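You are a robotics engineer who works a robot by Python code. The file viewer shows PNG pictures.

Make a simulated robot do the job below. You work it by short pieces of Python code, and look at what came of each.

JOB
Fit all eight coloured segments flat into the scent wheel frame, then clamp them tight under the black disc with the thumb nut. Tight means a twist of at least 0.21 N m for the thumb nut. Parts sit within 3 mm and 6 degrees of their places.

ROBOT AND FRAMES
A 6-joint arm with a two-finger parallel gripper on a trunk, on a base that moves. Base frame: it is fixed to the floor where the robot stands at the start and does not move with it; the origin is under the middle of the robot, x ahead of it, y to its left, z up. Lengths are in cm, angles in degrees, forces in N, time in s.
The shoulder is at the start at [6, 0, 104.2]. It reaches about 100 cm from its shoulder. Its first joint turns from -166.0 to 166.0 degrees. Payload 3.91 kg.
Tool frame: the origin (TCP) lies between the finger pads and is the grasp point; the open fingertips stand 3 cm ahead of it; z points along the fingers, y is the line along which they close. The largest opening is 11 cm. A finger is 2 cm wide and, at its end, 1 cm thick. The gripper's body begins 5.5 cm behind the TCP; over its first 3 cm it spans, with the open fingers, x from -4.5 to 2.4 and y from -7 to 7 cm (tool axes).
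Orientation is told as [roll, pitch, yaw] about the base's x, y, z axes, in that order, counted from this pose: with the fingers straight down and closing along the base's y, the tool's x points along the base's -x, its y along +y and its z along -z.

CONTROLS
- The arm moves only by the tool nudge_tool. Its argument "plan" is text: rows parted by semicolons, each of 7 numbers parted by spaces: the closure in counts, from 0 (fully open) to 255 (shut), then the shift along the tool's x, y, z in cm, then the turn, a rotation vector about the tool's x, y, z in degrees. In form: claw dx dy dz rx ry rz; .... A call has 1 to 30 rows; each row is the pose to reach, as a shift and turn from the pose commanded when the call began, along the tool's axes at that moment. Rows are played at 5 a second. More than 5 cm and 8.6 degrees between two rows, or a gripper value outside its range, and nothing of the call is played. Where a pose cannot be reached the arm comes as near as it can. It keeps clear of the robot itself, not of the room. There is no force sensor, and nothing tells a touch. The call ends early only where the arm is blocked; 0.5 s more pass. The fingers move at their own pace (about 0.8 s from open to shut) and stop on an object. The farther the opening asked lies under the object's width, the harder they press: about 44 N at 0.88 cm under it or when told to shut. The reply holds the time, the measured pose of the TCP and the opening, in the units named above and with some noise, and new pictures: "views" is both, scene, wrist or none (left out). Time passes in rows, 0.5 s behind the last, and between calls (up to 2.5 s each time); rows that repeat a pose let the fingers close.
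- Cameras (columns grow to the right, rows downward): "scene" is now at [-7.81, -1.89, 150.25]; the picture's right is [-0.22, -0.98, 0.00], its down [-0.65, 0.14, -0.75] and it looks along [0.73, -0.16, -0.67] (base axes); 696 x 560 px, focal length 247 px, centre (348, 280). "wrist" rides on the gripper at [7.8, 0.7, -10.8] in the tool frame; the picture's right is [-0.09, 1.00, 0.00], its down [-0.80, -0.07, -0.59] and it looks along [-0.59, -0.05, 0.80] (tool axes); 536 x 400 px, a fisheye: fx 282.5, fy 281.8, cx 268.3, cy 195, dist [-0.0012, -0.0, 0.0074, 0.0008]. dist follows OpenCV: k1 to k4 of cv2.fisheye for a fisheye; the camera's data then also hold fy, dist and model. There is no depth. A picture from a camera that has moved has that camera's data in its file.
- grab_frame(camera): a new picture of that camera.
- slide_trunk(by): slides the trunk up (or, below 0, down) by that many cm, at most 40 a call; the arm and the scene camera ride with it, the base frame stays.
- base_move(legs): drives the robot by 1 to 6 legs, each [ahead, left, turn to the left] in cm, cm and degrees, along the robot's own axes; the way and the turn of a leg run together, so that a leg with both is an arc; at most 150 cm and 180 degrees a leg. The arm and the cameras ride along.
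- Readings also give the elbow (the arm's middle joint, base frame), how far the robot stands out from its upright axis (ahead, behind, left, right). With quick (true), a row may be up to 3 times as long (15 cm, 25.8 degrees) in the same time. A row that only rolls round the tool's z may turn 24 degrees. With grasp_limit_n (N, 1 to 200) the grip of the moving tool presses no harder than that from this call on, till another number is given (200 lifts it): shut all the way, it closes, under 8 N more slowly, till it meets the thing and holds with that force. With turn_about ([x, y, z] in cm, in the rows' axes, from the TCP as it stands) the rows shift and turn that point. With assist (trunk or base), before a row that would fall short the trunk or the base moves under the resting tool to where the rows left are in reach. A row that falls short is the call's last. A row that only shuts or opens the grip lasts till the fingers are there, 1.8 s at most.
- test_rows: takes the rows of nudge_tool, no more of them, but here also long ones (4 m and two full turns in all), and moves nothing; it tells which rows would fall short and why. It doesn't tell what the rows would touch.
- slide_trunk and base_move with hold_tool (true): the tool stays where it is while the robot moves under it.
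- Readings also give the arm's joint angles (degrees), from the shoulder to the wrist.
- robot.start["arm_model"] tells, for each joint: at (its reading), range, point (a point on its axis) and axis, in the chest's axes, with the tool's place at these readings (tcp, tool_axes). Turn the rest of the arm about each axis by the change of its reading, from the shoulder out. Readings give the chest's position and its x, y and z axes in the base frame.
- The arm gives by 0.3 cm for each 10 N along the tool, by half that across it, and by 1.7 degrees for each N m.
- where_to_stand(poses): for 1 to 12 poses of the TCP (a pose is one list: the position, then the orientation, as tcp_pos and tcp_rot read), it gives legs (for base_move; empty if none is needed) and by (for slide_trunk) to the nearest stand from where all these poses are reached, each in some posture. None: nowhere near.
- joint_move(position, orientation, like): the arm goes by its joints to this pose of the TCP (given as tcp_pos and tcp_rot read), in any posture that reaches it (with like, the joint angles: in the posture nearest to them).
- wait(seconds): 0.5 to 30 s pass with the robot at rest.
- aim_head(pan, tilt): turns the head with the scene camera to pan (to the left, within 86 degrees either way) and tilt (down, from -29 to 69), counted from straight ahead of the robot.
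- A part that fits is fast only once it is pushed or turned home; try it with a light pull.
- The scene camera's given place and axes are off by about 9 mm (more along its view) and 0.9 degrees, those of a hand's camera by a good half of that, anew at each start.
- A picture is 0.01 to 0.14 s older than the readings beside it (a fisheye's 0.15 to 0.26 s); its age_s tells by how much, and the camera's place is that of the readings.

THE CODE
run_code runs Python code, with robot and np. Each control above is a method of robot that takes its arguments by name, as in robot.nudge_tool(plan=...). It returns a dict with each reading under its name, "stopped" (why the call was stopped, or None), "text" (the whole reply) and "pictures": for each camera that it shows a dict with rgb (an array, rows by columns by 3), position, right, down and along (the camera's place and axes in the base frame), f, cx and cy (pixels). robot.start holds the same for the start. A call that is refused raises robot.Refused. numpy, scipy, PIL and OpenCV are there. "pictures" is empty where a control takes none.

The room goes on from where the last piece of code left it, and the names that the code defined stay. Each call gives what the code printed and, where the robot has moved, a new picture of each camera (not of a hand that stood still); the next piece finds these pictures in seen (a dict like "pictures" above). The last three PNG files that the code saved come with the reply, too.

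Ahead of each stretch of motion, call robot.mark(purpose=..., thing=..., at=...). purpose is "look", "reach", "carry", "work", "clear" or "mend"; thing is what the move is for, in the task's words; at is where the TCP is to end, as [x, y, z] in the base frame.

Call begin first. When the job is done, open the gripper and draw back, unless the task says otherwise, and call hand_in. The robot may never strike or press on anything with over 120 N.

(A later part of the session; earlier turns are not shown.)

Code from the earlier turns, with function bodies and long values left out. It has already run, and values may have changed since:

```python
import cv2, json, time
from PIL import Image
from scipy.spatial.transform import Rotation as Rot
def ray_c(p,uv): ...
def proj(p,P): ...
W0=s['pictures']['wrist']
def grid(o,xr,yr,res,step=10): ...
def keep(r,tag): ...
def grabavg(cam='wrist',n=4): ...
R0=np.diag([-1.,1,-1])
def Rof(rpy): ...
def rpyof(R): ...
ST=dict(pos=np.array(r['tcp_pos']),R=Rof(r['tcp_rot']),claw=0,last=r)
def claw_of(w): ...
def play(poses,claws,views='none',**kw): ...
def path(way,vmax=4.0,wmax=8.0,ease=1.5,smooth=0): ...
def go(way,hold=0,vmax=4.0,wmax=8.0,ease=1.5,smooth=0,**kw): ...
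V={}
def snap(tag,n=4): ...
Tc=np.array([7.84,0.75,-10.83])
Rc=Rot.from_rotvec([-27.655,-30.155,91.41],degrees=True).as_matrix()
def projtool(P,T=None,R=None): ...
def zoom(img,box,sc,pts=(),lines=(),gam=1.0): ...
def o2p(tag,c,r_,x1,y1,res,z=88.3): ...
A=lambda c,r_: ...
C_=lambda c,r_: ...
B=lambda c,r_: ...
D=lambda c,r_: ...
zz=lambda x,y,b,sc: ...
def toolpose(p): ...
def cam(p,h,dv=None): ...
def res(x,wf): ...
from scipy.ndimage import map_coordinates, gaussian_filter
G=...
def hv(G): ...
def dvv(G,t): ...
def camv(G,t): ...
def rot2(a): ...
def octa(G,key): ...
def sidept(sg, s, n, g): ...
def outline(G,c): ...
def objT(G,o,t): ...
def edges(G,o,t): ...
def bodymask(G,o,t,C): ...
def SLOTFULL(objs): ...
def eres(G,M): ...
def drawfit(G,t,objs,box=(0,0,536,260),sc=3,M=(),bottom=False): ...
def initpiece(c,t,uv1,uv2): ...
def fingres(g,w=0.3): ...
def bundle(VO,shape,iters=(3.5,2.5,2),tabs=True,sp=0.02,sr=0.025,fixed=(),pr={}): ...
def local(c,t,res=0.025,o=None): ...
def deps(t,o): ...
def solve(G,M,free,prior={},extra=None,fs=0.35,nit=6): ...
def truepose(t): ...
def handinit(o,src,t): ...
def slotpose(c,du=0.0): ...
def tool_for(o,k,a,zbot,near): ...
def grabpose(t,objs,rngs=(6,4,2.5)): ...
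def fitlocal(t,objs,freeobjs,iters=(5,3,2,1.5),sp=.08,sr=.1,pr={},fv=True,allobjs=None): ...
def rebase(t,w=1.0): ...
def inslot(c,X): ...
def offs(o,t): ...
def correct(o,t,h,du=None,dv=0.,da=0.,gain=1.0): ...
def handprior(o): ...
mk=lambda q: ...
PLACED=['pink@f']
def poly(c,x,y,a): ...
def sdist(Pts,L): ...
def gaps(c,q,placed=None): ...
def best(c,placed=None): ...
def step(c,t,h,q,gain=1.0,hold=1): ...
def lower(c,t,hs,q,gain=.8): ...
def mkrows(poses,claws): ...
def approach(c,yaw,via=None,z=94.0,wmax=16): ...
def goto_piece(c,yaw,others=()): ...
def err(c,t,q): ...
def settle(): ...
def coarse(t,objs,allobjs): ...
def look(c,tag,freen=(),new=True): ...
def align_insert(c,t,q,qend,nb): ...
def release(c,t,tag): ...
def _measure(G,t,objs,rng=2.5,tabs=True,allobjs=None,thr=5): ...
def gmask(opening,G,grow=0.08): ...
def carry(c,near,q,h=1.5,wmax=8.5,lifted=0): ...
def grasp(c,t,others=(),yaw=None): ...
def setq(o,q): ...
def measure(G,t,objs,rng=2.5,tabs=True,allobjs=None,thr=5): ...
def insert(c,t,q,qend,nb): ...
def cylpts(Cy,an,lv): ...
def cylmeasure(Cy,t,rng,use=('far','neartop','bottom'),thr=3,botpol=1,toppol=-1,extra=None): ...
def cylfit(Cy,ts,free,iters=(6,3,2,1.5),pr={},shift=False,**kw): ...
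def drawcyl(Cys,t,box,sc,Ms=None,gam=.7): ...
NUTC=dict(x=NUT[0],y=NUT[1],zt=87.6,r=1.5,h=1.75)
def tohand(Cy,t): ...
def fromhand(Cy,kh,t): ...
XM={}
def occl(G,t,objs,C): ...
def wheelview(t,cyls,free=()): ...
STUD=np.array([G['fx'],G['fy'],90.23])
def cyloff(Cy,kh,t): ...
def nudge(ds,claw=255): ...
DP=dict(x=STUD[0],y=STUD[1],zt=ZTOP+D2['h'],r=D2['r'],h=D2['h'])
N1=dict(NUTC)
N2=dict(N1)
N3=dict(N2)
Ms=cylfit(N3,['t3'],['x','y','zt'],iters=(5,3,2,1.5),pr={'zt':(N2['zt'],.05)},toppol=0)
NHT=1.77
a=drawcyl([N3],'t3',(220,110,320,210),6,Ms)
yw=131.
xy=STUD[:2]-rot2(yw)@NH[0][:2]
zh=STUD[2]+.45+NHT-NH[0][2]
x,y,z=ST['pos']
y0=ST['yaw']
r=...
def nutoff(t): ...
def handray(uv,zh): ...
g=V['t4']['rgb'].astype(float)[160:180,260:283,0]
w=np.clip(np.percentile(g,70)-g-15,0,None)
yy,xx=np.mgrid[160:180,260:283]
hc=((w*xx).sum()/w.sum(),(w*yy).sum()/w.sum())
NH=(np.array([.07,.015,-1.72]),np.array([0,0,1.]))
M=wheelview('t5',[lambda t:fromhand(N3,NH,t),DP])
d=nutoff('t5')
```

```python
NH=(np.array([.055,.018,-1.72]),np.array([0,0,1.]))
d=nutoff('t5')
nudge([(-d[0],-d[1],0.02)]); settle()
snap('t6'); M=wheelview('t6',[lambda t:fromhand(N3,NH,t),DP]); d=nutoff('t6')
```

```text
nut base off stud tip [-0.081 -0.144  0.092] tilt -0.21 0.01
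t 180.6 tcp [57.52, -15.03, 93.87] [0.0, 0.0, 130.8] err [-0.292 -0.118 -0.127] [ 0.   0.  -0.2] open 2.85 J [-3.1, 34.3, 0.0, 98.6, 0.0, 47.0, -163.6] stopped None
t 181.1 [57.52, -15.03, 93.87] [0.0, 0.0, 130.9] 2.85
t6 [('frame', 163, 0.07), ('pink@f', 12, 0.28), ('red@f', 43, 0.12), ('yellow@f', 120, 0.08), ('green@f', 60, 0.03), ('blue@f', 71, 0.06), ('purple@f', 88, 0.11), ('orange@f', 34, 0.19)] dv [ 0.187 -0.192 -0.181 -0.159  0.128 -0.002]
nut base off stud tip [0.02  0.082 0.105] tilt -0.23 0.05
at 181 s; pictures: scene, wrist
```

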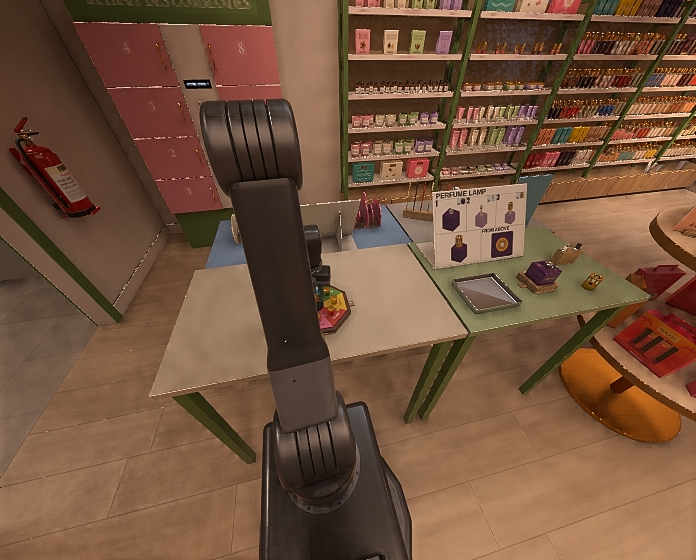

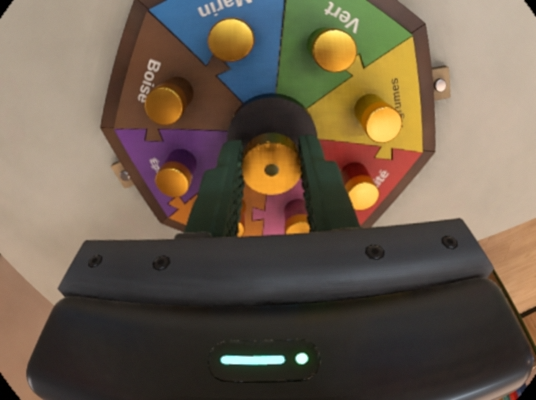

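```python
nudge([(-.01,-.05,-.08),(-.01,-.05,-.25),(-.01,-.05,-.42)]); settle()
snap('t7'); M=wheelview('t7',[lambda t:fromhand(N3,NH,t),DP]); d=nutoff('t7')
Image.fromarray(np.hstack([drawcyl([fromhand(N3,NH,t)],t,(220,110,320,210),7) for t in('t6','t7')])).save('b.png')
```

```text
t 182.0 tcp [57.54, -15.12, 93.39] [0.0, 0.2, 130.9] err [-0.262 -0.158 -0.187] [-0.15 -0.13 -0.1 ] open 2.85 J [-3.1, 34.8, 0.0, 98.9, -0.1, 46.1, -163.5] stopped None
t 182.5 [57.53, -15.12, 93.38] [0.0, 0.2, 130.9] 2.85
t7 [('frame', 161, 0.06), ('pink@f', 12, 0.22), ('red@f', 41, 0.11), ('yellow@f', 121, 0.09), ('green@f', 61, 0.02), ('blue@f', 74, 0.06), ('purple@f', 86, 0.12), ('orange@f', 33, 0.19)] dv [ 0.044 -0.112 -0.094 -0.175  0.075 -0.03 ]
nut base off stud tip [ 0.035  0.078 -0.347] tilt -0.38 -0.05
at 182 s; pictures: scene, wrist, b.png
```

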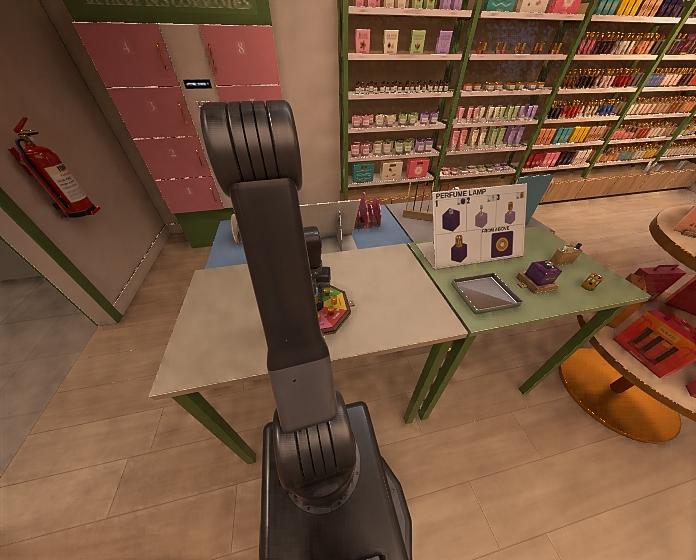

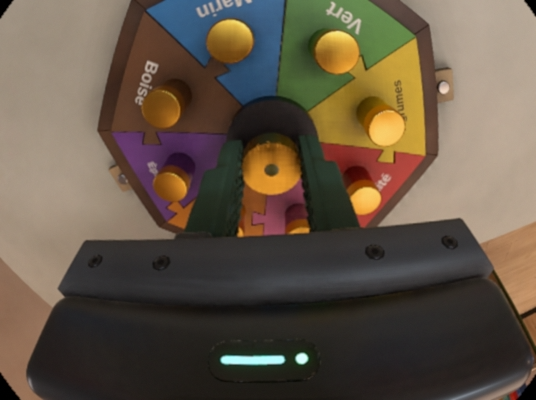

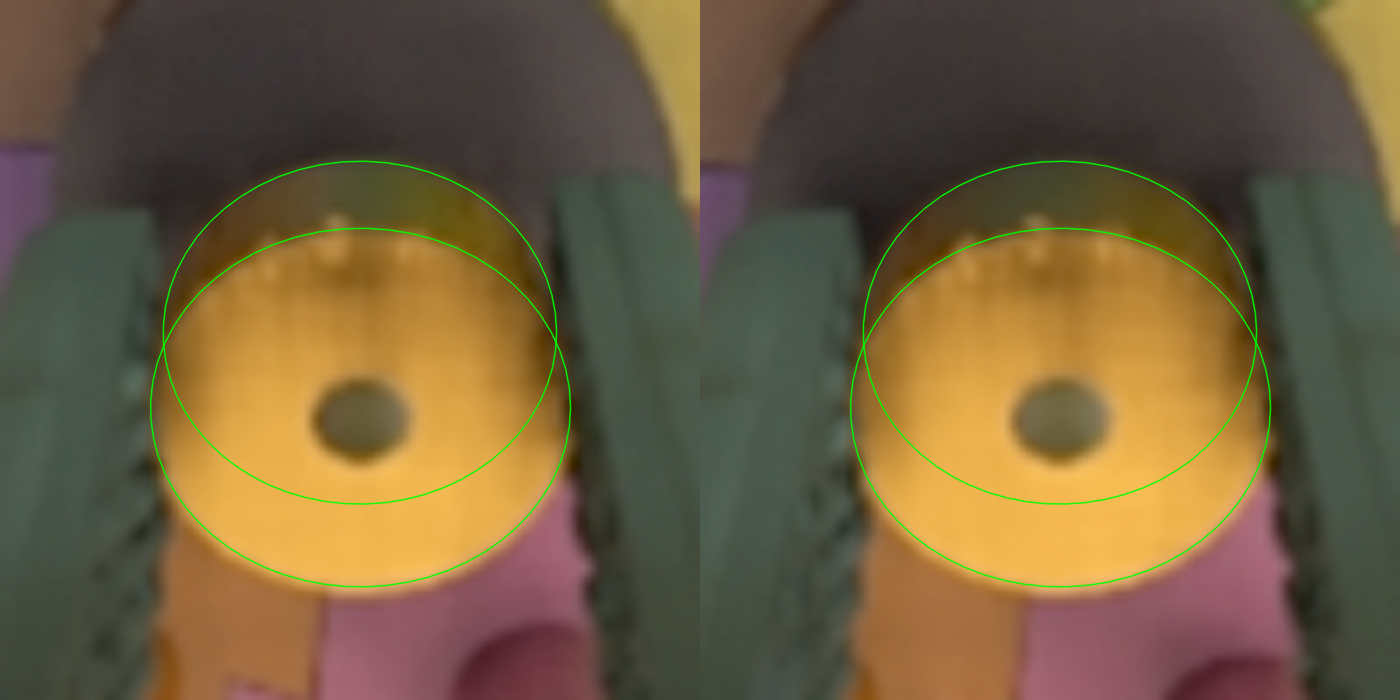

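```python
nudge([(-.03,-.05,-.15),(-.03,-.05,-.33),(-.03,-.05,-.5)]); settle()
snap('t8'); M=wheelview('t8',[lambda t:fromhand(N3,NH,t),DP]); d=nutoff('t8')
Image.fromarray(np.hstack([drawcyl([fromhand(N3,NH,t)],t,(220,110,320,210),7) for t in('t7','t8')])).save('b.png')
for t in('t4','t5','t6','t7','t8'): print(t,truepose(t)[0]-V[t]['cmd'][0],rpyof(truepose(t)[1]))
```

```text
t 183.3 tcp [57.46, -15.09, 92.86] [0.1, 0.0, 131.0] err [-0.312 -0.078 -0.217] [-0.07  0.08  0.  ] open 2.85 J [-3.0, 35.4, 0.0, 98.9, -0.1, 45.6, -163.5] stopped None
t 183.8 [57.45, -15.09, 92.86] [0.0, 0.1, 131.0] 2.85
t8 [('frame', 160, 0.06), ('pink@f', 8, 0.19), ('red@f', 38, 0.14), ('yellow@f', 121, 0.07), ('green@f', 61, 0.04), ('blue@f', 74, 0.05), ('purple@f', 84, 0.09), ('orange@f', 29, 0.2)] dv [ 0.021 -0.029  0.012 -0.202  0.099 -0.084]
nut base off stud tip [ 0.035  0.019 -0.872] tilt -0.32 0.09
t4 [-0.19  -0.05  -0.107] [  0.191   0.147 130.823]
t5 [-0.279 -0.182 -0.165] [  0.144   0.157 130.817]
t6 [-0.258 -0.099 -0.172] [  0.188   0.136 130.812]
t7 [-0.236 -0.048 -0.205] [  0.213   0.322 130.822]
t8 [-0.202 -0.06  -0.23 ] [  0.273   0.184 130.789]
at 184 s; pictures: scene, wrist, b.png
```

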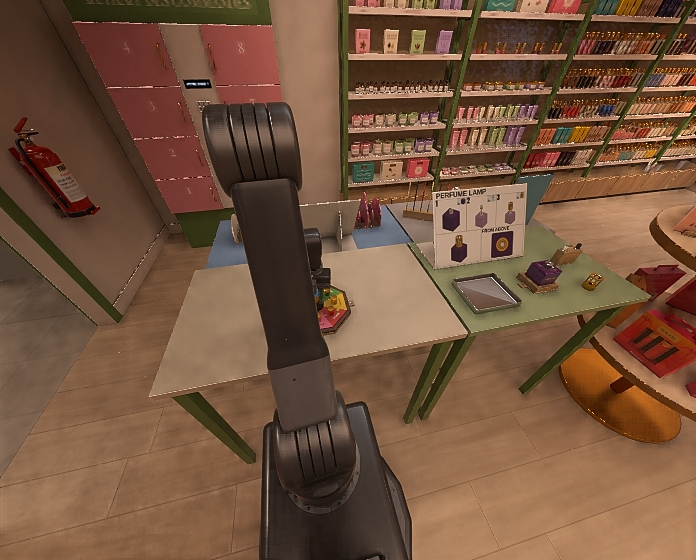

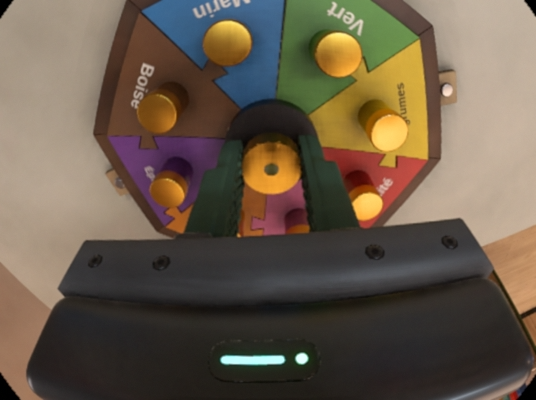

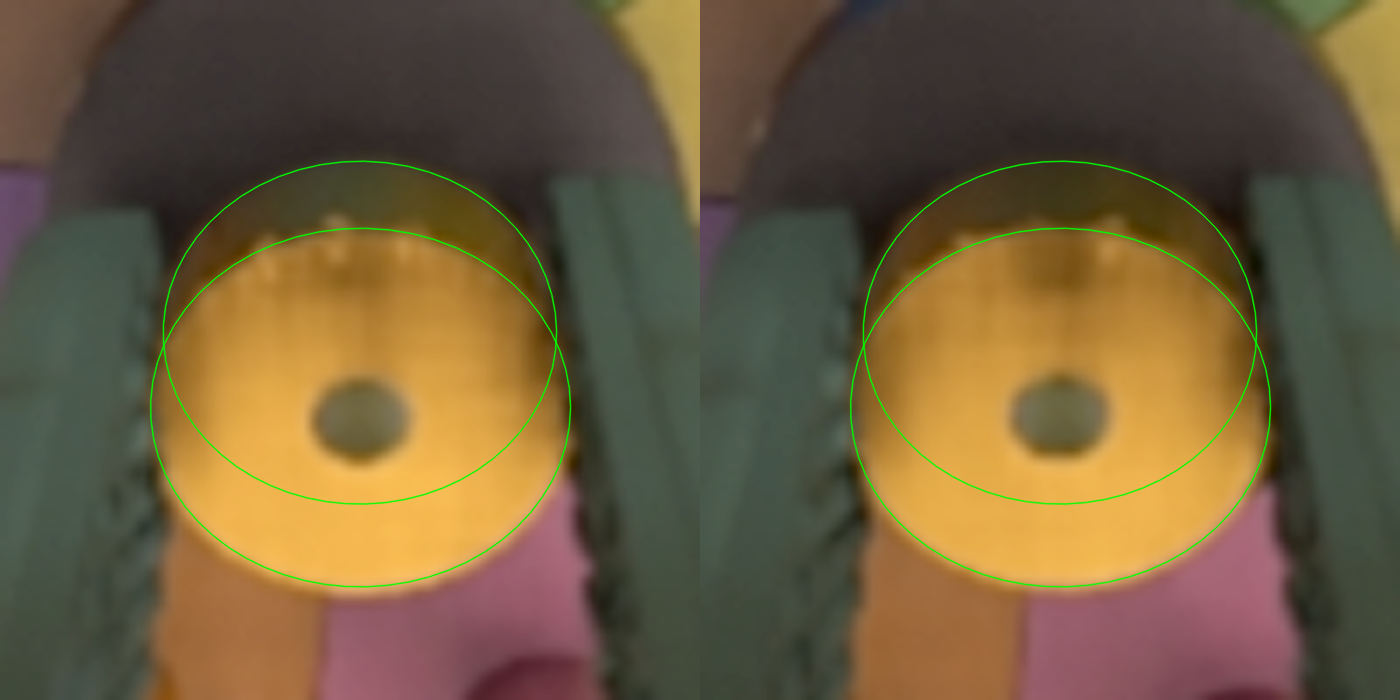

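```python
nudge([(-.02,-.01,-.18),(-.02,-.01,-.35)]); settle()
snap('t9'); M=wheelview('t9',[lambda t:fromhand(N3,NH,t),DP]); d=nutoff('t9')
Image.fromarray(np.hstack([drawcyl([fromhand(N3,NH,t)],t,(220,110,320,210),7) for t in('t8','t9')])).save('b.png')
for t in('t8','t9'): print(t,truepose(t)[0]-V[t]['cmd'][0],rpyof(truepose(t)[1]))
```

```text
t 184.3 tcp [57.45, -15.09, 92.86] [0.0, 0.1, 131.0] err [-0.302 -0.068  0.133] [-0.08 -0.07  0.  ] open 2.85 J [-3.0, 35.5, 0.0, 98.9, -0.1, 45.5, -163.6] stopped None
t 184.8 [57.46, -15.09, 92.86] [0.1, 0.0, 131.0] 2.85
t9 [('frame', 159, 0.06), ('pink@f', 8, 0.16), ('red@f', 39, 0.15), ('yellow@f', 121, 0.07), ('green@f', 61, 0.04), ('blue@f', 74, 0.06), ('purple@f', 84, 0.1), ('orange@f', 29, 0.21)] dv [ 0.025 -0.02   0.008 -0.205  0.096 -0.084]
nut base off stud tip [ 0.035  0.019 -0.873] tilt -0.31 0.1
t8 [-0.202 -0.06  -0.23 ] [  0.273   0.184 130.789]
t9 [-0.182 -0.05   0.119] [  0.275   0.172 130.8  ]
at 185 s; pictures: scene, wrist, b.png
```

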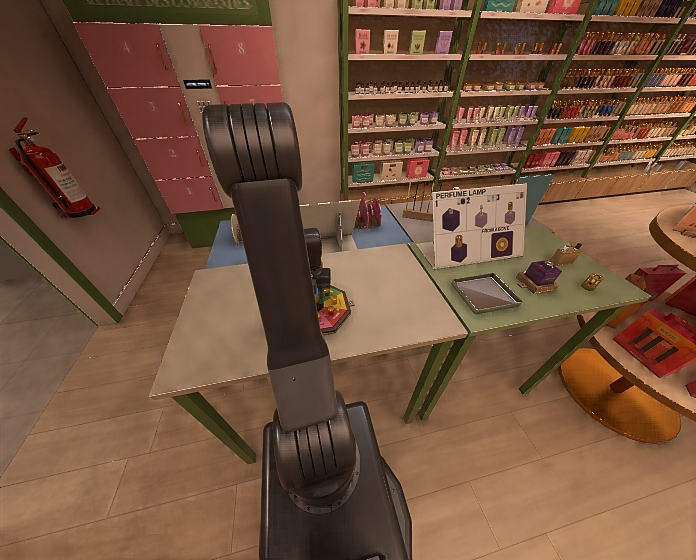

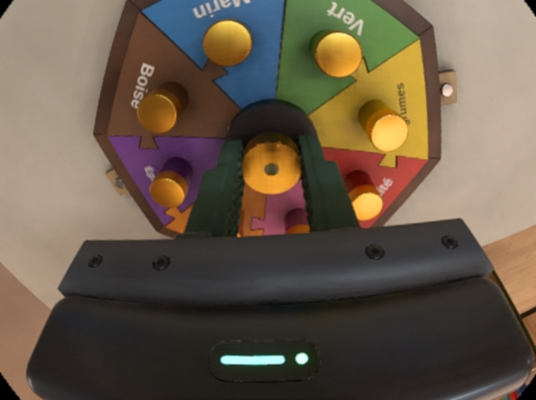

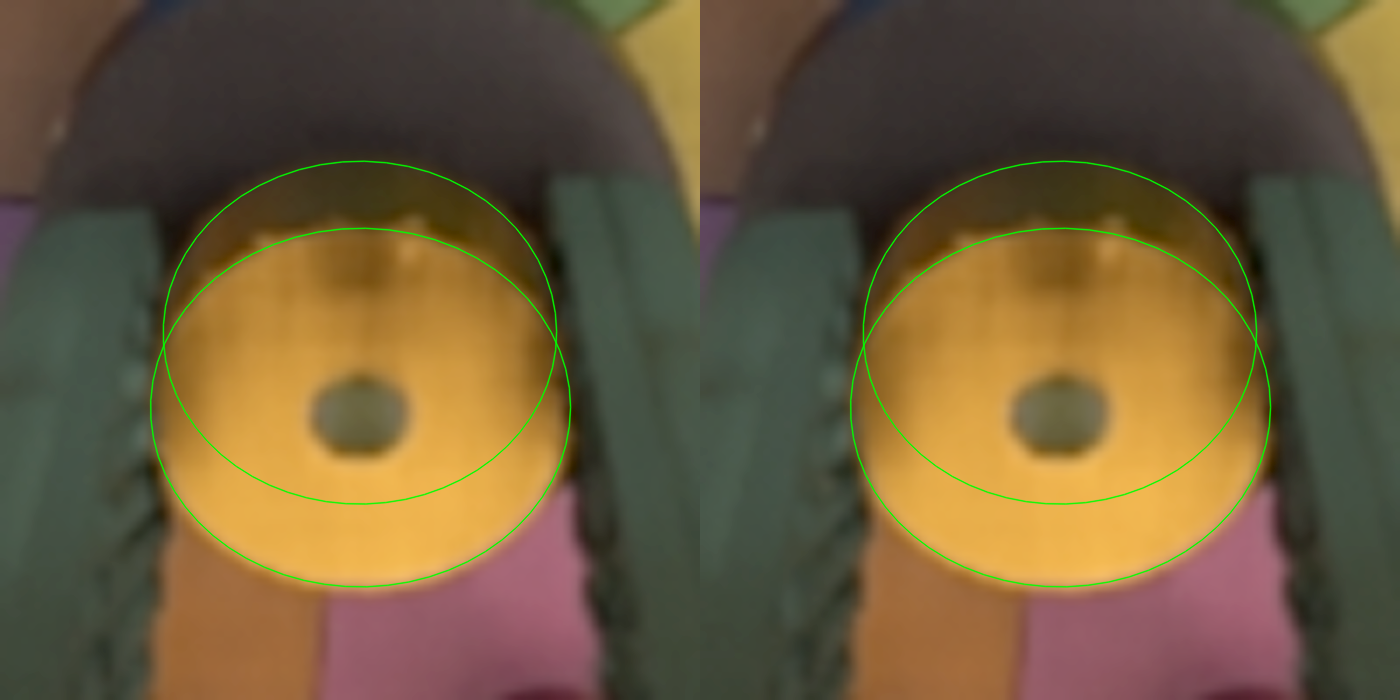

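```python
def roll(deg,claw,dz=0,dxy=(0,0),rate=22,pre=(),**kw):
    """pure roll to yaw+deg; the first row also carries the shift"""
    x,y,z=ST['pos']+np.array([dxy[0],dxy[1],dz]); y0=ST['yaw']; sg=np.sign(deg); A=abs(deg)
    first=min(8.0,A); n=int(np.ceil((A-first)/rate+.5)) if A>first else 0
    w=np.ones(n); 
    if n>1: w[-1]=.5
    an=np.r_[first,first+np.cumsum(w)/w.sum()*(A-first)] if n else np.array([first])
    P=[mk((*ST['pos'],y0))]*len(pre)+[mk((x,y,z,y0+sg*a)) for a in an]
    r=play(P,list(pre)+[claw]*len(an),**kw); ST['yaw']=y0+deg; return r
def nutlook(t):
    snap(t); M=wheelview(t,[lambda t:fromhand(N3,NH,t),DP]); d=nutoff(t)
    P,R=truepose(t); e=(rpyof(R)[2]-ST['yaw']+180)%360-180
    print(t,'true-cmd',P-ST['pos'],'yaw lag %.2f'%e); return d,e
robot.mark(purpose='work',thing='thumb nut',at=[57.48,-15.07,92.5])
r=roll(-165,255,dz=.1,grasp_limit_n=20); settle()
d,e=nutlook('k1')
Image.fromarray(np.hstack([drawcyl([fromhand(N3,NH,t)],t,(220,110,320,210),7) for t in('t9','k1')])).save('b.png')
```

```text
t 187.0 tcp [57.47, -14.96, 92.75] [0.2, 0.2, -34.0] err [-0.282  0.062 -0.077] [ 0.28  0.05 -0.  ] open 2.89 J [-2.9, 35.6, 0.0, 98.8, 0.2, 45.8, 1.1] stopped None
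t 187.5 [57.47, -14.96, 92.75] [0.1, 0.3, -34.0] 2.89
k1 [('frame', 169, 0.08), ('pink@f', 78, 0.25), ('red@f', 86, 0.76), ('yellow@f', 104, 0.18), ('green@f', 27, 0.15), ('blue@f', 13, 0.27), ('purple@f', 111, 0.38), ('orange@f', 125, 0.28)] dv [ 0.004 -0.04   0.02   0.1   -0.088 -0.037]
nut base off stud tip [-0.021  0.001 -0.927] tilt 0.29 0.1
k1 true-cmd [-0.343 -0.04  -0.034] yaw lag -0.24
at 187 s; pictures: scene, wrist, b.png
```

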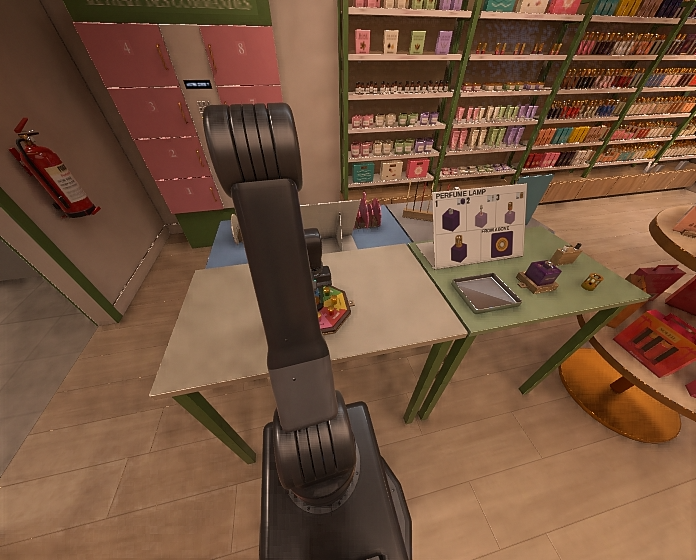

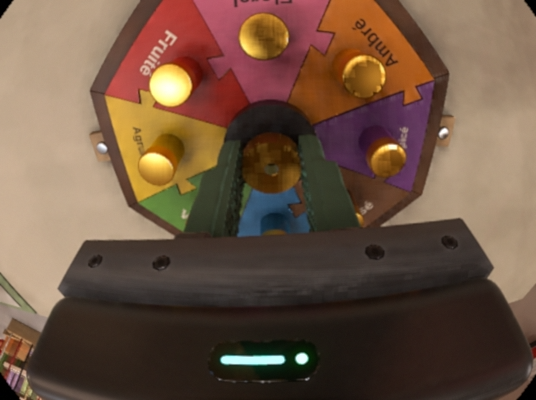

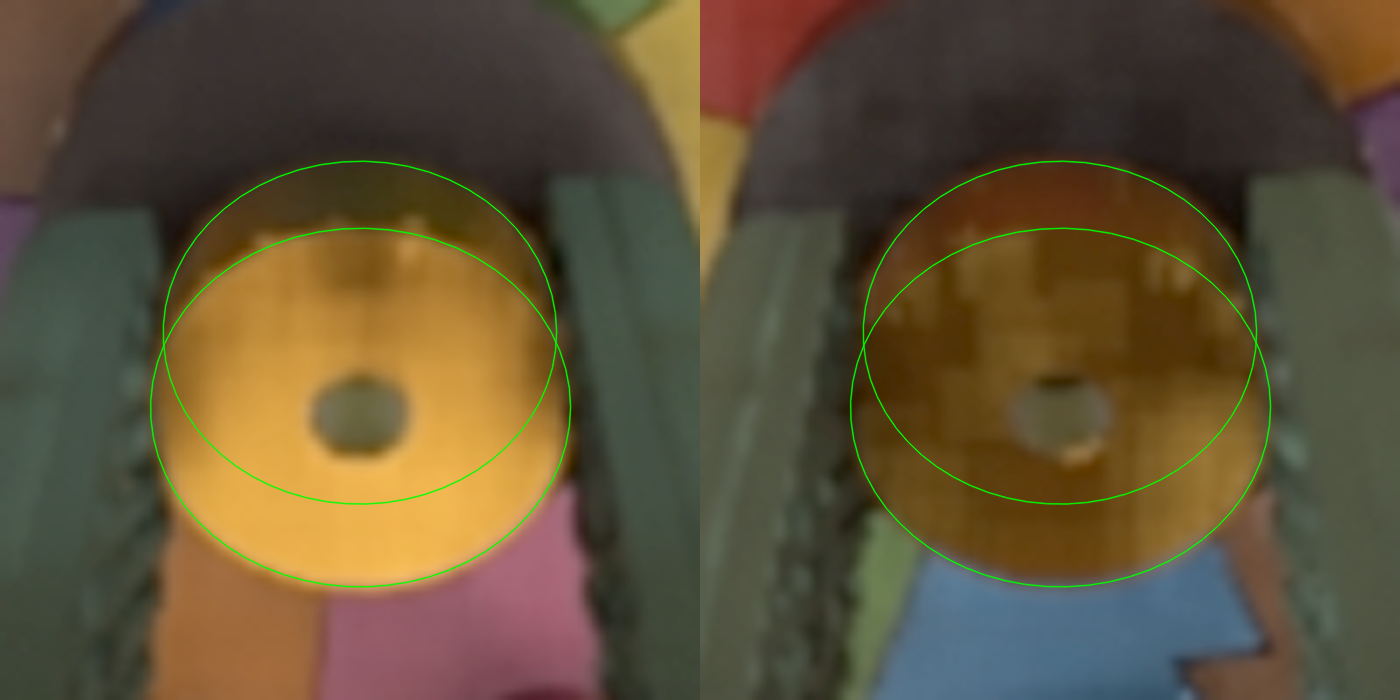

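```python
r=roll(-163,255,dz=0.0); settle()
d,e=nutlook('k2')
Image.fromarray(np.hstack([drawcyl([fromhand(N3,NH,t)],t,(220,110,320,210),7) for t in('k1','k2')])).save('b.png')
```

```text
t 189.6 tcp [57.5, -15.05, 92.76] [0.0, 0.0, 162.9] err [-0.252 -0.028 -0.067] [ 0.   0.  -0.1] open 2.89 J [-3.0, 35.6, 0.0, 99.0, 0.0, 45.4, 164.3] stopped None
t 190.1 [57.5, -15.05, 92.76] [0.0, 0.0, 162.9] 2.89
k2 [('frame', 163, 0.07), ('pink@f', 8, 0.5), ('red@f', 20, 0.27), ('yellow@f', 73, 0.05), ('green@f', 128, 0.18), ('blue@f', 87, 0.2), ('purple@f', 123, 0.1), ('orange@f', 55, 0.23)] dv [ 0.091 -0.229 -0.026 -0.138  0.078 -0.072]
nut base off stud tip [ 0.018  0.015 -0.973] tilt -0.16 -0.05
k2 true-cmd [-0.195 -0.027 -0.08 ] yaw lag -0.26
at 190 s; pictures: scene, wrist, b.png
```

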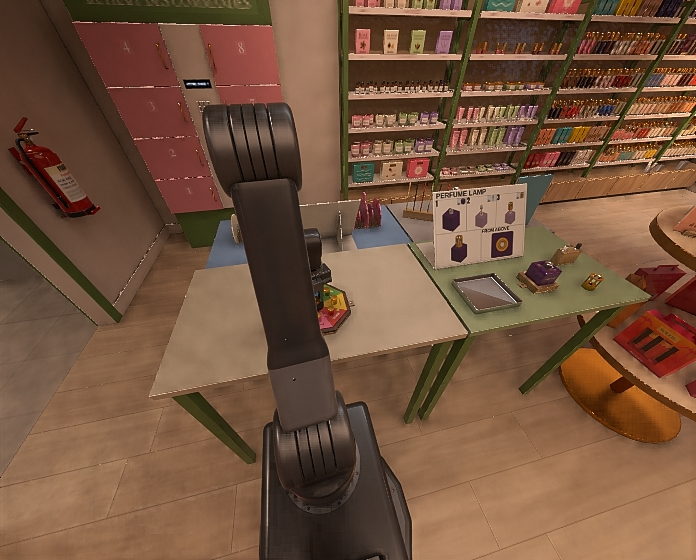

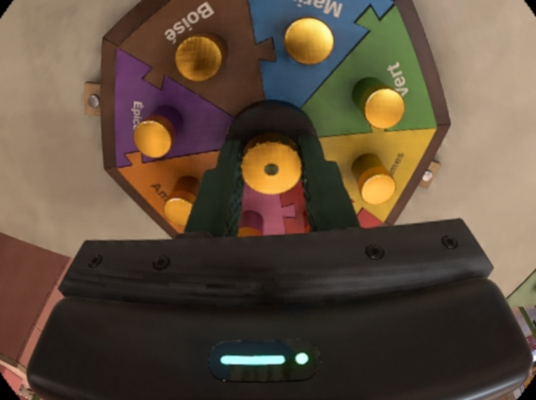

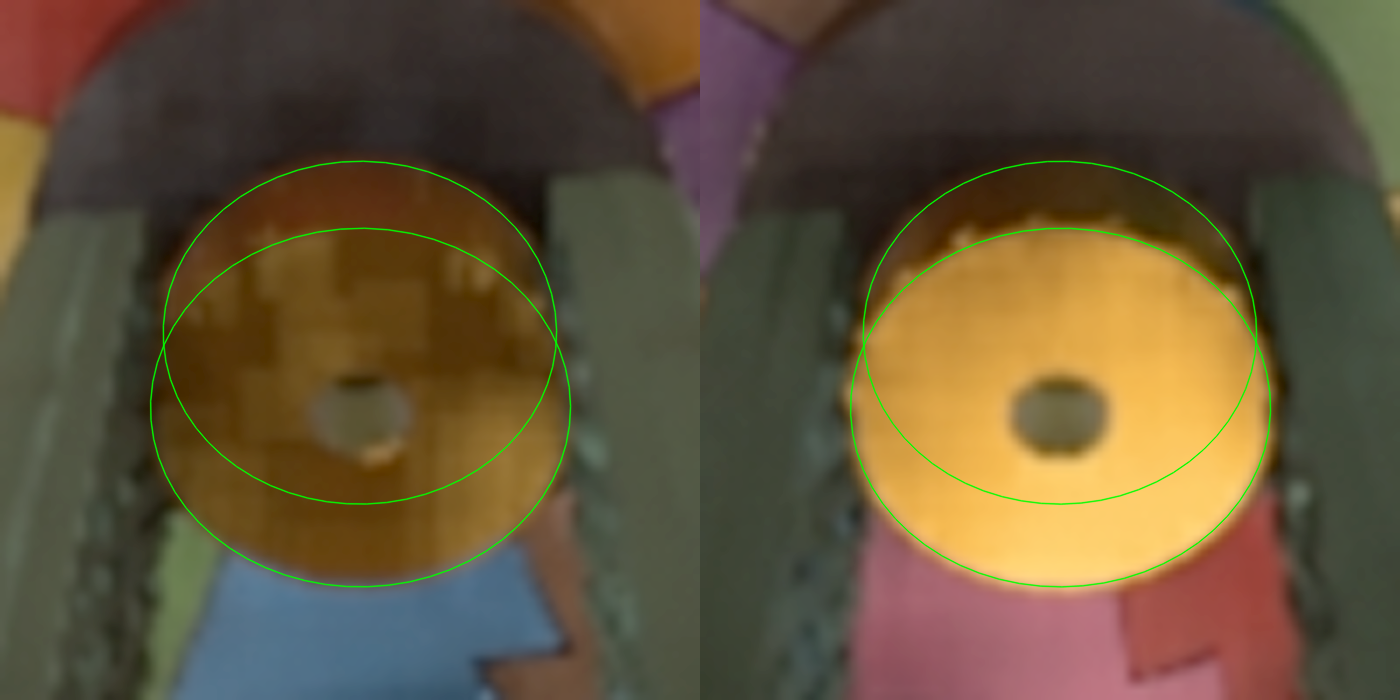

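```python
CN=claw_of(4.0)
def nutheight(t):
    XM[t]=[dict(N3,x=STUD[0],y=STUD[1],zt=NZ[-1]),DP]; 
    M=wheelview(t,XM[t])
    Nc=dict(x=STUD[0]-.005,y=STUD[1]-.005,zt=NZ[-1],r=1.51,h=1.126)
    Ms=cylfit(Nc,[t],['zt','r'],iters=(3,2,1.5),use=('far','neartop'),toppol=0,pr={'r':(1.51,.1)})
    NZ.append(Nc['zt']); print('nut top',round(Nc['zt'],3),'base over disc',round(Nc['zt']-NHT-DP['zt'],3)); return Nc,Ms
NZ=[STUD[2]+d[2]+NHT]; print(NZ)
r=roll(328,CN,pre=[CN]); settle()
snap('k3'); Nc,Ms=nutheight('k3'); print('hand',tohand(Nc,'k3')[0])
Image.fromarray(drawcyl([Nc],'k3',(220,110,320,210),7,Ms)).save('a.png')
```

```text
[np.float64(91.02686500318637)]
t 194.6 tcp [57.52, -15.11, 92.74] [0.1, 0.1, 131.2] err [-0.232 -0.088 -0.087] [-0.14  0.01  0.2 ] open 3.97 J [-3.0, 35.6, 0.0, 99.0, -0.1, 45.3, -164.0] stopped None
t 195.1 [57.51, -15.12, 92.73] [0.0, 0.0, 131.0] 3.97
k3 [('frame', 161, 0.07), ('pink@f', 9, 0.14), ('red@f', 38, 0.16), ('yellow@f', 116, 0.08), ('green@f', 62, 0.03), ('blue@f', 74, 0.06), ('purple@f', 79, 0.08), ('orange@f', 15, 0.32)] dv [-0.012 -0.185 -0.026 -0.162  0.135  0.093]
{'x': np.float64(57.478), 'y': np.float64(-15.076), 'zt': 91.051, 'r': 1.503, 'h': 1.126} [81] mad 0.46
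nut top 91.051 base over disc 0.374
hand [ 0.03  -0.016 -1.653]
at 195 s; pictures: scene, wrist, a.png
```

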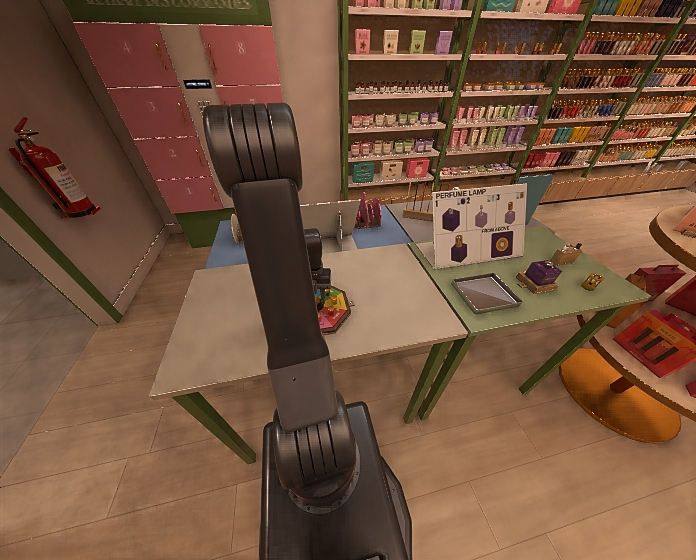

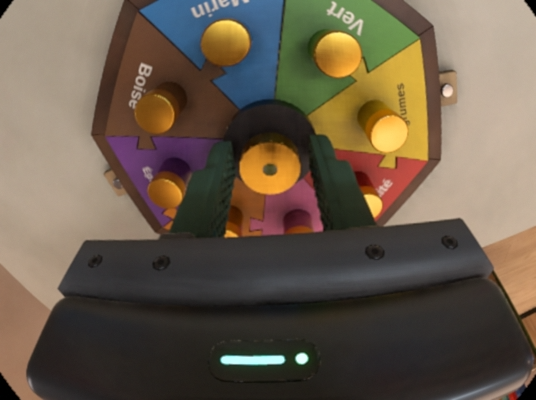

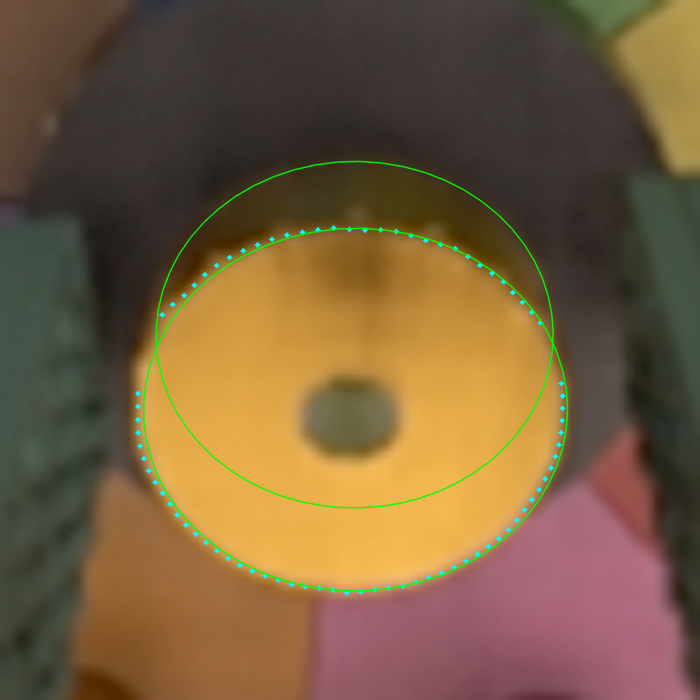

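```python
def pose(t):
    snap(t); XM[t]=[dict(N3,x=STUD[0],y=STUD[1],zt=NZ[-1]),DP]; M=wheelview(t,XM[t])
    P,R=truepose(t); e=(rpyof(R)[2]-ST['yaw']+180)%360-180
    print(t,'z %.3f'%P[2],'true-cmd',P-ST['pos'],'yaw lag %.2f'%e,'reading lag %.2f'%((ST['last']['tcp_rot'][2]-ST['yaw']+180)%360-180)); return P,e
P,e=truepose('k3')[0],0; print('z',P[2],(rpyof(truepose('k3')[1])[2]-ST['yaw']))
r=roll(-328,255,pre=[255],dz=-.05,grasp_limit_n=10); settle()
P,e=pose('k4'); Nc,Ms=nutheight('k4')
Image.fromarray(drawcyl([Nc],'k4',(220,110,320,210),7,Ms)).save('a.png')
```

```text
z 92.70409591421603 -0.0370794787528439
t 200.0 tcp [57.5, -15.03, 92.53] [0.0, 0.0, 162.8] err [-0.252 -0.008 -0.247] [ 0.   0.  -0.2] open 2.92 J [-2.9, 35.7, 0.0, 99.1, 0.0, 45.1, 164.3] stopped None
t 200.5 [57.5, -15.03, 92.53] [0.0, 0.1, 162.7] 2.92
k4 [('frame', 163, 0.07), ('pink@f', 8, 0.49), ('red@f', 19, 0.34), ('yellow@f', 73, 0.06), ('green@f', 129, 0.17), ('blue@f', 85, 0.17), ('purple@f', 121, 0.08), ('orange@f', 55, 0.23)] dv [ 0.063 -0.105 -0.064  0.002  0.042 -0.048]
k4 z 92.572 true-cmd [-0.263 -0.012 -0.205] yaw lag -0.44 reading lag -0.30
k4 [('frame', 163, 0.07), ('pink@f', 8, 0.49), ('red@f', 19, 0.34), ('yellow@f', 73, 0.06), ('green@f', 129, 0.17), ('blue@f', 85, 0.17), ('purple@f', 121, 0.08), ('orange@f', 55, 0.23)] dv [ 0.063 -0.105 -0.064  0.002  0.042 -0.048]
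{'x': np.float64(57.478), 'y': np.float64(-15.076), 'zt': 90.931, 'r': 1.512, 'h': 1.126} [51] mad 0.17
nut top 90.931 base over disc 0.254
at 200 s; pictures: scene, wrist, a.png
```

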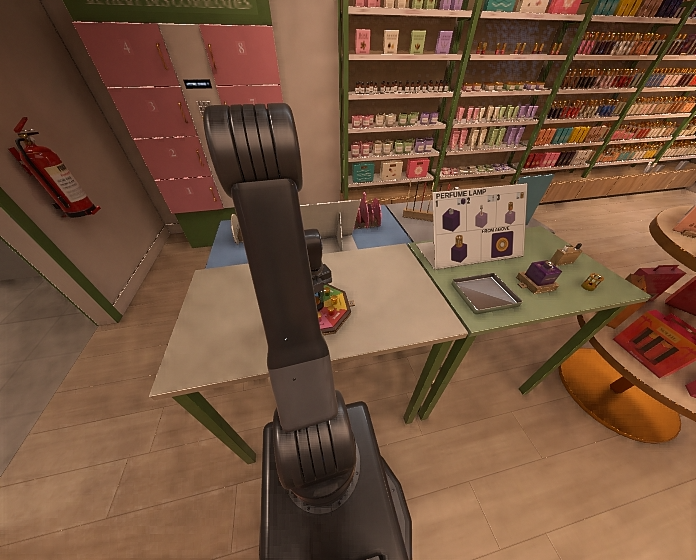

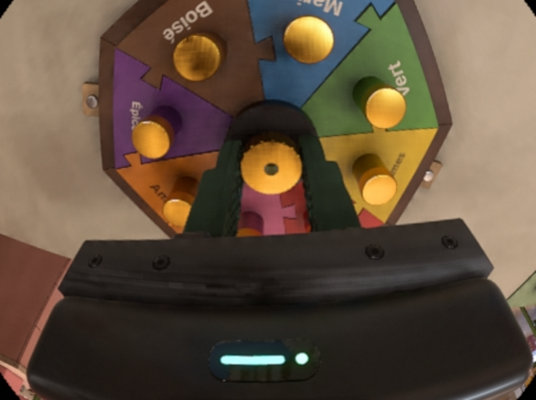

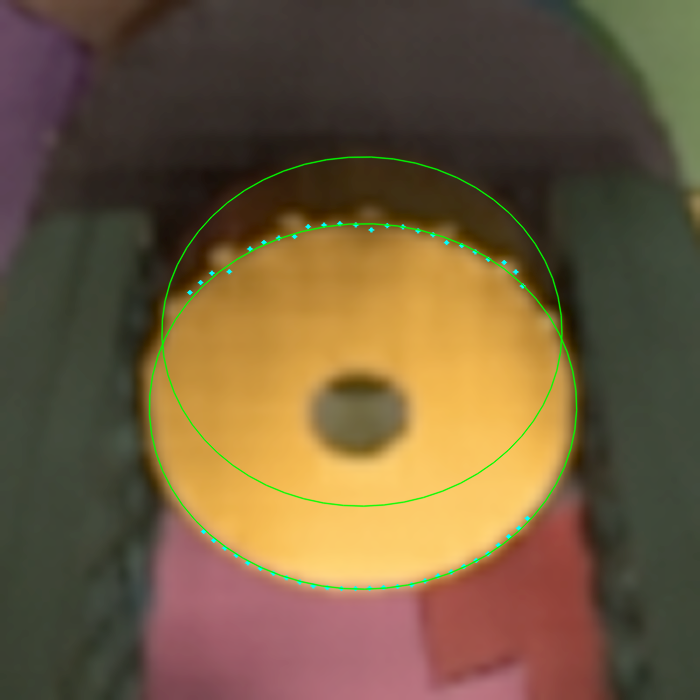

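```python
def stroke(t,dz=-.08,deg=328,**kw):
    r=roll(328,CN,pre=[CN],rate=23)
    snap(t+'a')
    r=roll(-deg,255,pre=[255],dz=dz,rate=23,**kw); settle()
    P,e=pose(t); Nc,Ms=nutheight(t)
    Image.fromarray(np.hstack([zoom(V[t+'a']['rgb'],(220,110,320,210),7),drawcyl([Nc],t,(220,110,320,210),7,Ms)])).save('a.png')
stroke('k5')
```

```text
t 204.6 tcp [57.43, -15.26, 92.64] [0.1, 0.1, 131.0] err [-0.322 -0.238 -0.137] [-0.14  0.01 -0.  ] open 4.03 J [-2.9, 35.7, 0.0, 99.0, -0.1, 45.3, -163.8] stopped None
t 209.4 tcp [57.43, -15.12, 92.53] [-0.2, -0.1, 163.0] err [-0.322 -0.098 -0.167] [ 0.22  0.04 -0.  ] open 2.93 J [-2.9, 35.8, 0.0, 98.9, 0.2, 45.3, 164.0] stopped None
t 209.9 [57.43, -15.12, 92.53] [-0.2, -0.1, 163.0] 2.93
k5 [('frame', 162, 0.07), ('pink@f', 8, 0.48), ('red@f', 21, 0.29), ('yellow@f', 71, 0.07), ('green@f', 129, 0.18), ('blue@f', 91, 0.22), ('purple@f', 121, 0.09), ('orange@f', 54, 0.26)] dv [ 0.012 -0.218 -0.133 -0.06   0.028 -0.065]
k5 z 92.528 true-cmd [-0.238 -0.027 -0.169] yaw lag -0.11 reading lag 0.00
k5 [('frame', 162, 0.07), ('pink@f', 8, 0.48), ('red@f', 21, 0.29), ('yellow@f', 71, 0.07), ('green@f', 129, 0.18), ('blue@f', 91, 0.22), ('purple@f', 121, 0.09), ('orange@f', 54, 0.26)] dv [ 0.012 -0.218 -0.133 -0.06   0.028 -0.065]
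{'x': np.float64(57.478), 'y': np.float64(-15.076), 'zt': 90.833, 'r': 1.515, 'h': 1.126} [54] mad 0.16
nut top 90.833 base over disc 0.156
at 210 s; pictures: scene, wrist, a.png
```

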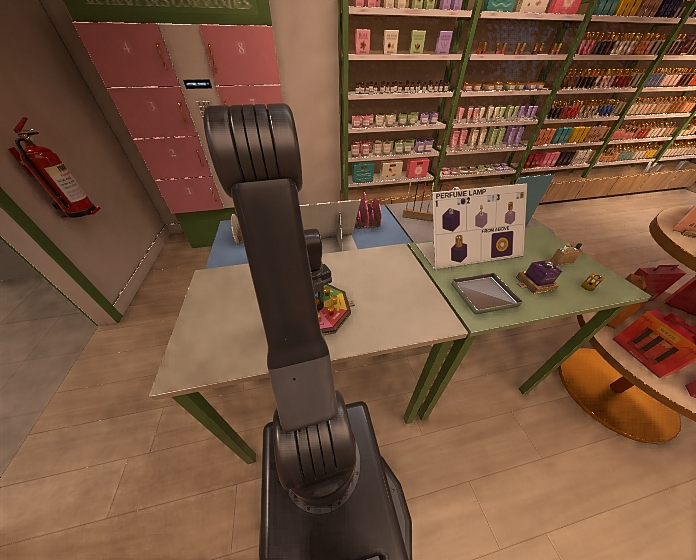

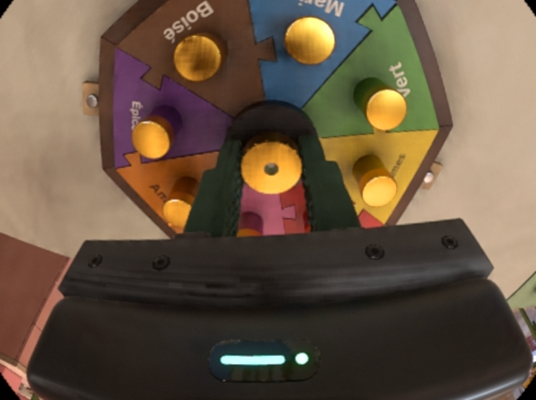

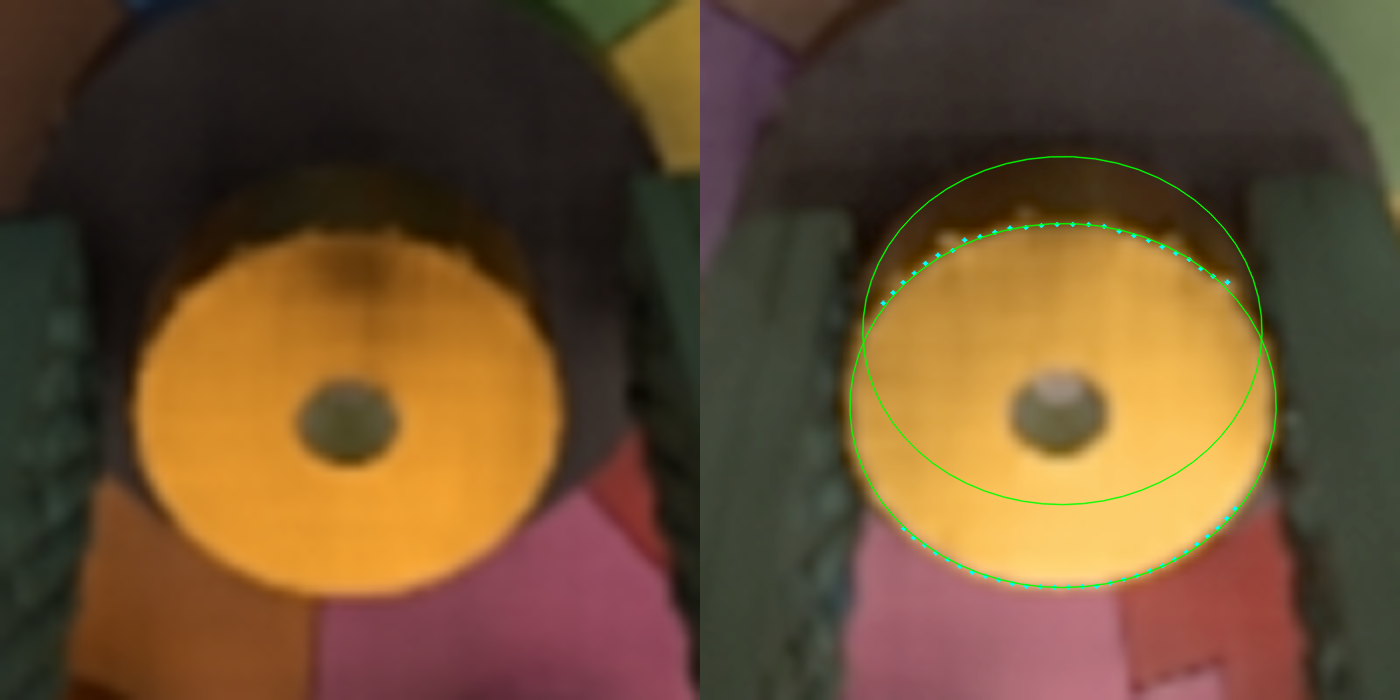

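```python
def knurl(t):
    """brightness round the nut's near rim, against the angle in the hand"""
    C=camv(G,t); P,R=truepose(t); yw=rpyof(R)[2]; an=np.radians(yw+180+np.arange(-80,80.1,1))
    Nc=dict(x=STUD[0]-.005,y=STUD[1]-.005,zt=NZ[-1],r=1.55,h=1.126)
    cylfit(Nc,[t],['x','y'],iters=(2,1.5),use=('far','neartop'),toppol=0)
    rows=[]
    for rr in np.arange(1.25,1.75,.02):
        uv=proj(C,cylpts(dict(Nc,r=rr),an,0*an)); rows.append(np.stack([map_coordinates(V[t]['rgb'][...,c].astype(float),[uv[:,1],uv[:,0]],order=3) for c in range(3)],-1))
    return cv2.resize(np.clip(np.array(rows)[::-1],0,255).astype(np.uint8),None,fx=6,fy=4,interpolation=cv2.INTER_CUBIC)
r=roll(328,CN,pre=[CN],rate=23)
r=roll(-164,255,pre=[255],dz=-.05,rate=23); settle()
P,e=pose('k6'); Nc,Ms=nutheight('k6')
Image.fromarray(drawcyl([Nc],'k6',(220,110,320,210),7,Ms)).save('a.png')
```

```text
t 214.1 tcp [57.49, -15.04, 92.57] [0.3, -0.2, 131.1] err [-0.262 -0.018 -0.127] [-0.05  0.36  0.1 ] open 4.05 J [-3.1, 35.8, 0.0, 98.9, -0.3, 45.4, -163.5] stopped None
t 217.3 tcp [57.36, -14.96, 92.62] [-0.1, 0.1, -33.3] err [-0.392  0.062 -0.027] [-0.03  0.14 -0.3 ] open 2.99 J [-3.0, 35.9, 0.0, 99.1, -0.1, 45.1, 0.6] stopped None
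t 217.9 [57.36, -14.96, 92.62] [-0.1, 0.1, -33.3] 2.98
k6 [('frame', 169, 0.06), ('pink@f', 79, 0.21), ('red@f', 86, 0.76), ('yellow@f', 107, 0.14), ('green@f', 25, 0.15), ('blue@f', 17, 0.18), ('purple@f', 110, 0.44), ('orange@f', 123, 0.32)] dv [ 0.001 -0.023 -0.181  0.097 -0.11   0.028]
k6 z 92.510 true-cmd [-0.315 -0.039 -0.137] yaw lag -0.47 reading lag -0.30
k6 [('frame', 169, 0.06), ('pink@f', 79, 0.21), ('red@f', 86, 0.76), ('yellow@f', 107, 0.14), ('green@f', 25, 0.15), ('blue@f', 17, 0.18), ('purple@f', 110, 0.44), ('orange@f', 123, 0.32)] dv [ 0.001 -0.023 -0.181  0.097 -0.11   0.028]
{'x': np.float64(57.478), 'y': np.float64(-15.076), 'zt': 90.763, 'r': 1.498, 'h': 1.126} [50] mad 0.18
nut top 90.763 base over disc 0.086
at 218 s; pictures: scene, wrist, a.png
```

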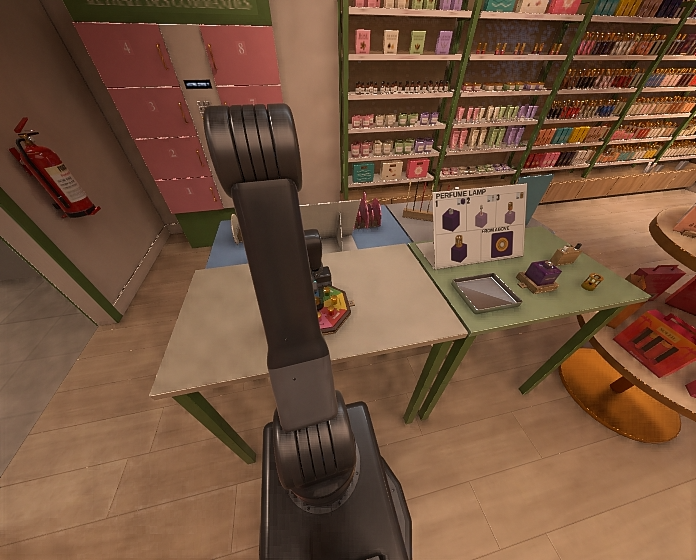

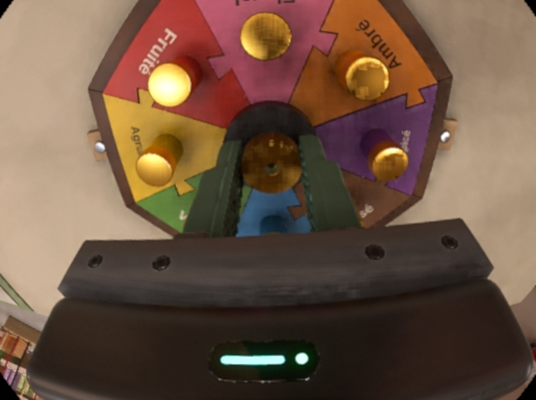

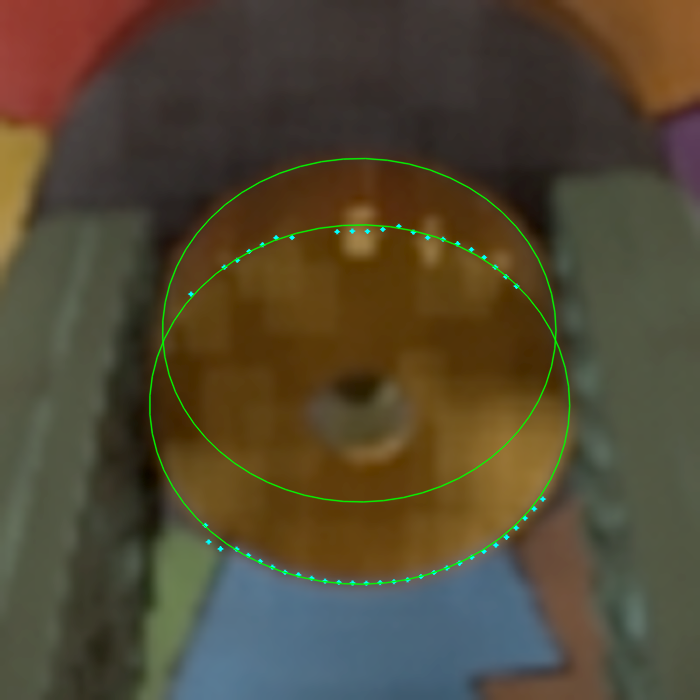

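```python
r=roll(-164,255,dz=-.04,rate=23); settle()
P,e=pose('k7'); Nc,Ms=nutheight('k7')
Image.fromarray(np.vstack([knurl('k6'),knurl('k7')])).save('b.png')
Image.fromarray(drawcyl([Nc],'k7',(220,110,320,210),7,Ms)).save('a.png')
```

```text
t 220.0 tcp [57.49, -15.14, 92.45] [0.1, 0.0, 163.0] err [-0.262 -0.118 -0.157] [-0.1   0.03  0.  ] open 2.99 J [-3.1, 35.9, 0.0, 99.1, -0.1, 44.9, 164.3] stopped None
t 220.5 [57.49, -15.14, 92.45] [0.1, 0.0, 163.0] 2.98
k7 [('frame', 161, 0.07), ('pink@f', 8, 0.53), ('red@f', 14, 0.29), ('yellow@f', 71, 0.05), ('green@f', 128, 0.18), ('blue@f', 92, 0.22), ('purple@f', 120, 0.09), ('orange@f', 57, 0.23)] dv [ 0.102 -0.09   0.013 -0.04   0.052  0.008]
k7 z 92.466 true-cmd [-0.244 -0.012 -0.142] yaw lag -0.14 reading lag 0.00
k7 [('frame', 161, 0.07), ('pink@f', 8, 0.53), ('red@f', 14, 0.29), ('yellow@f', 71, 0.05), ('green@f', 128, 0.18), ('blue@f', 92, 0.22), ('purple@f', 120, 0.09), ('orange@f', 57, 0.23)] dv [ 0.102 -0.09   0.013 -0.04   0.052  0.008]
{'x': np.float64(57.478), 'y': np.float64(-15.076), 'zt': 90.736, 'r': 1.518, 'h': 1.126} [54] mad 0.23
nut top 90.736 base over disc 0.059
{'x': 57.455, 'y': -15.031, 'zt': 90.736, 'r': 1.55, 'h': 1.126} [43] mad 0.18
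{'x': 57.5, 'y': -15.011, 'zt': 90.736, 'r': 1.55, 'h': 1.126} [53] mad 0.37
at 220 s; pictures: scene, wrist, b.png, a.png
```

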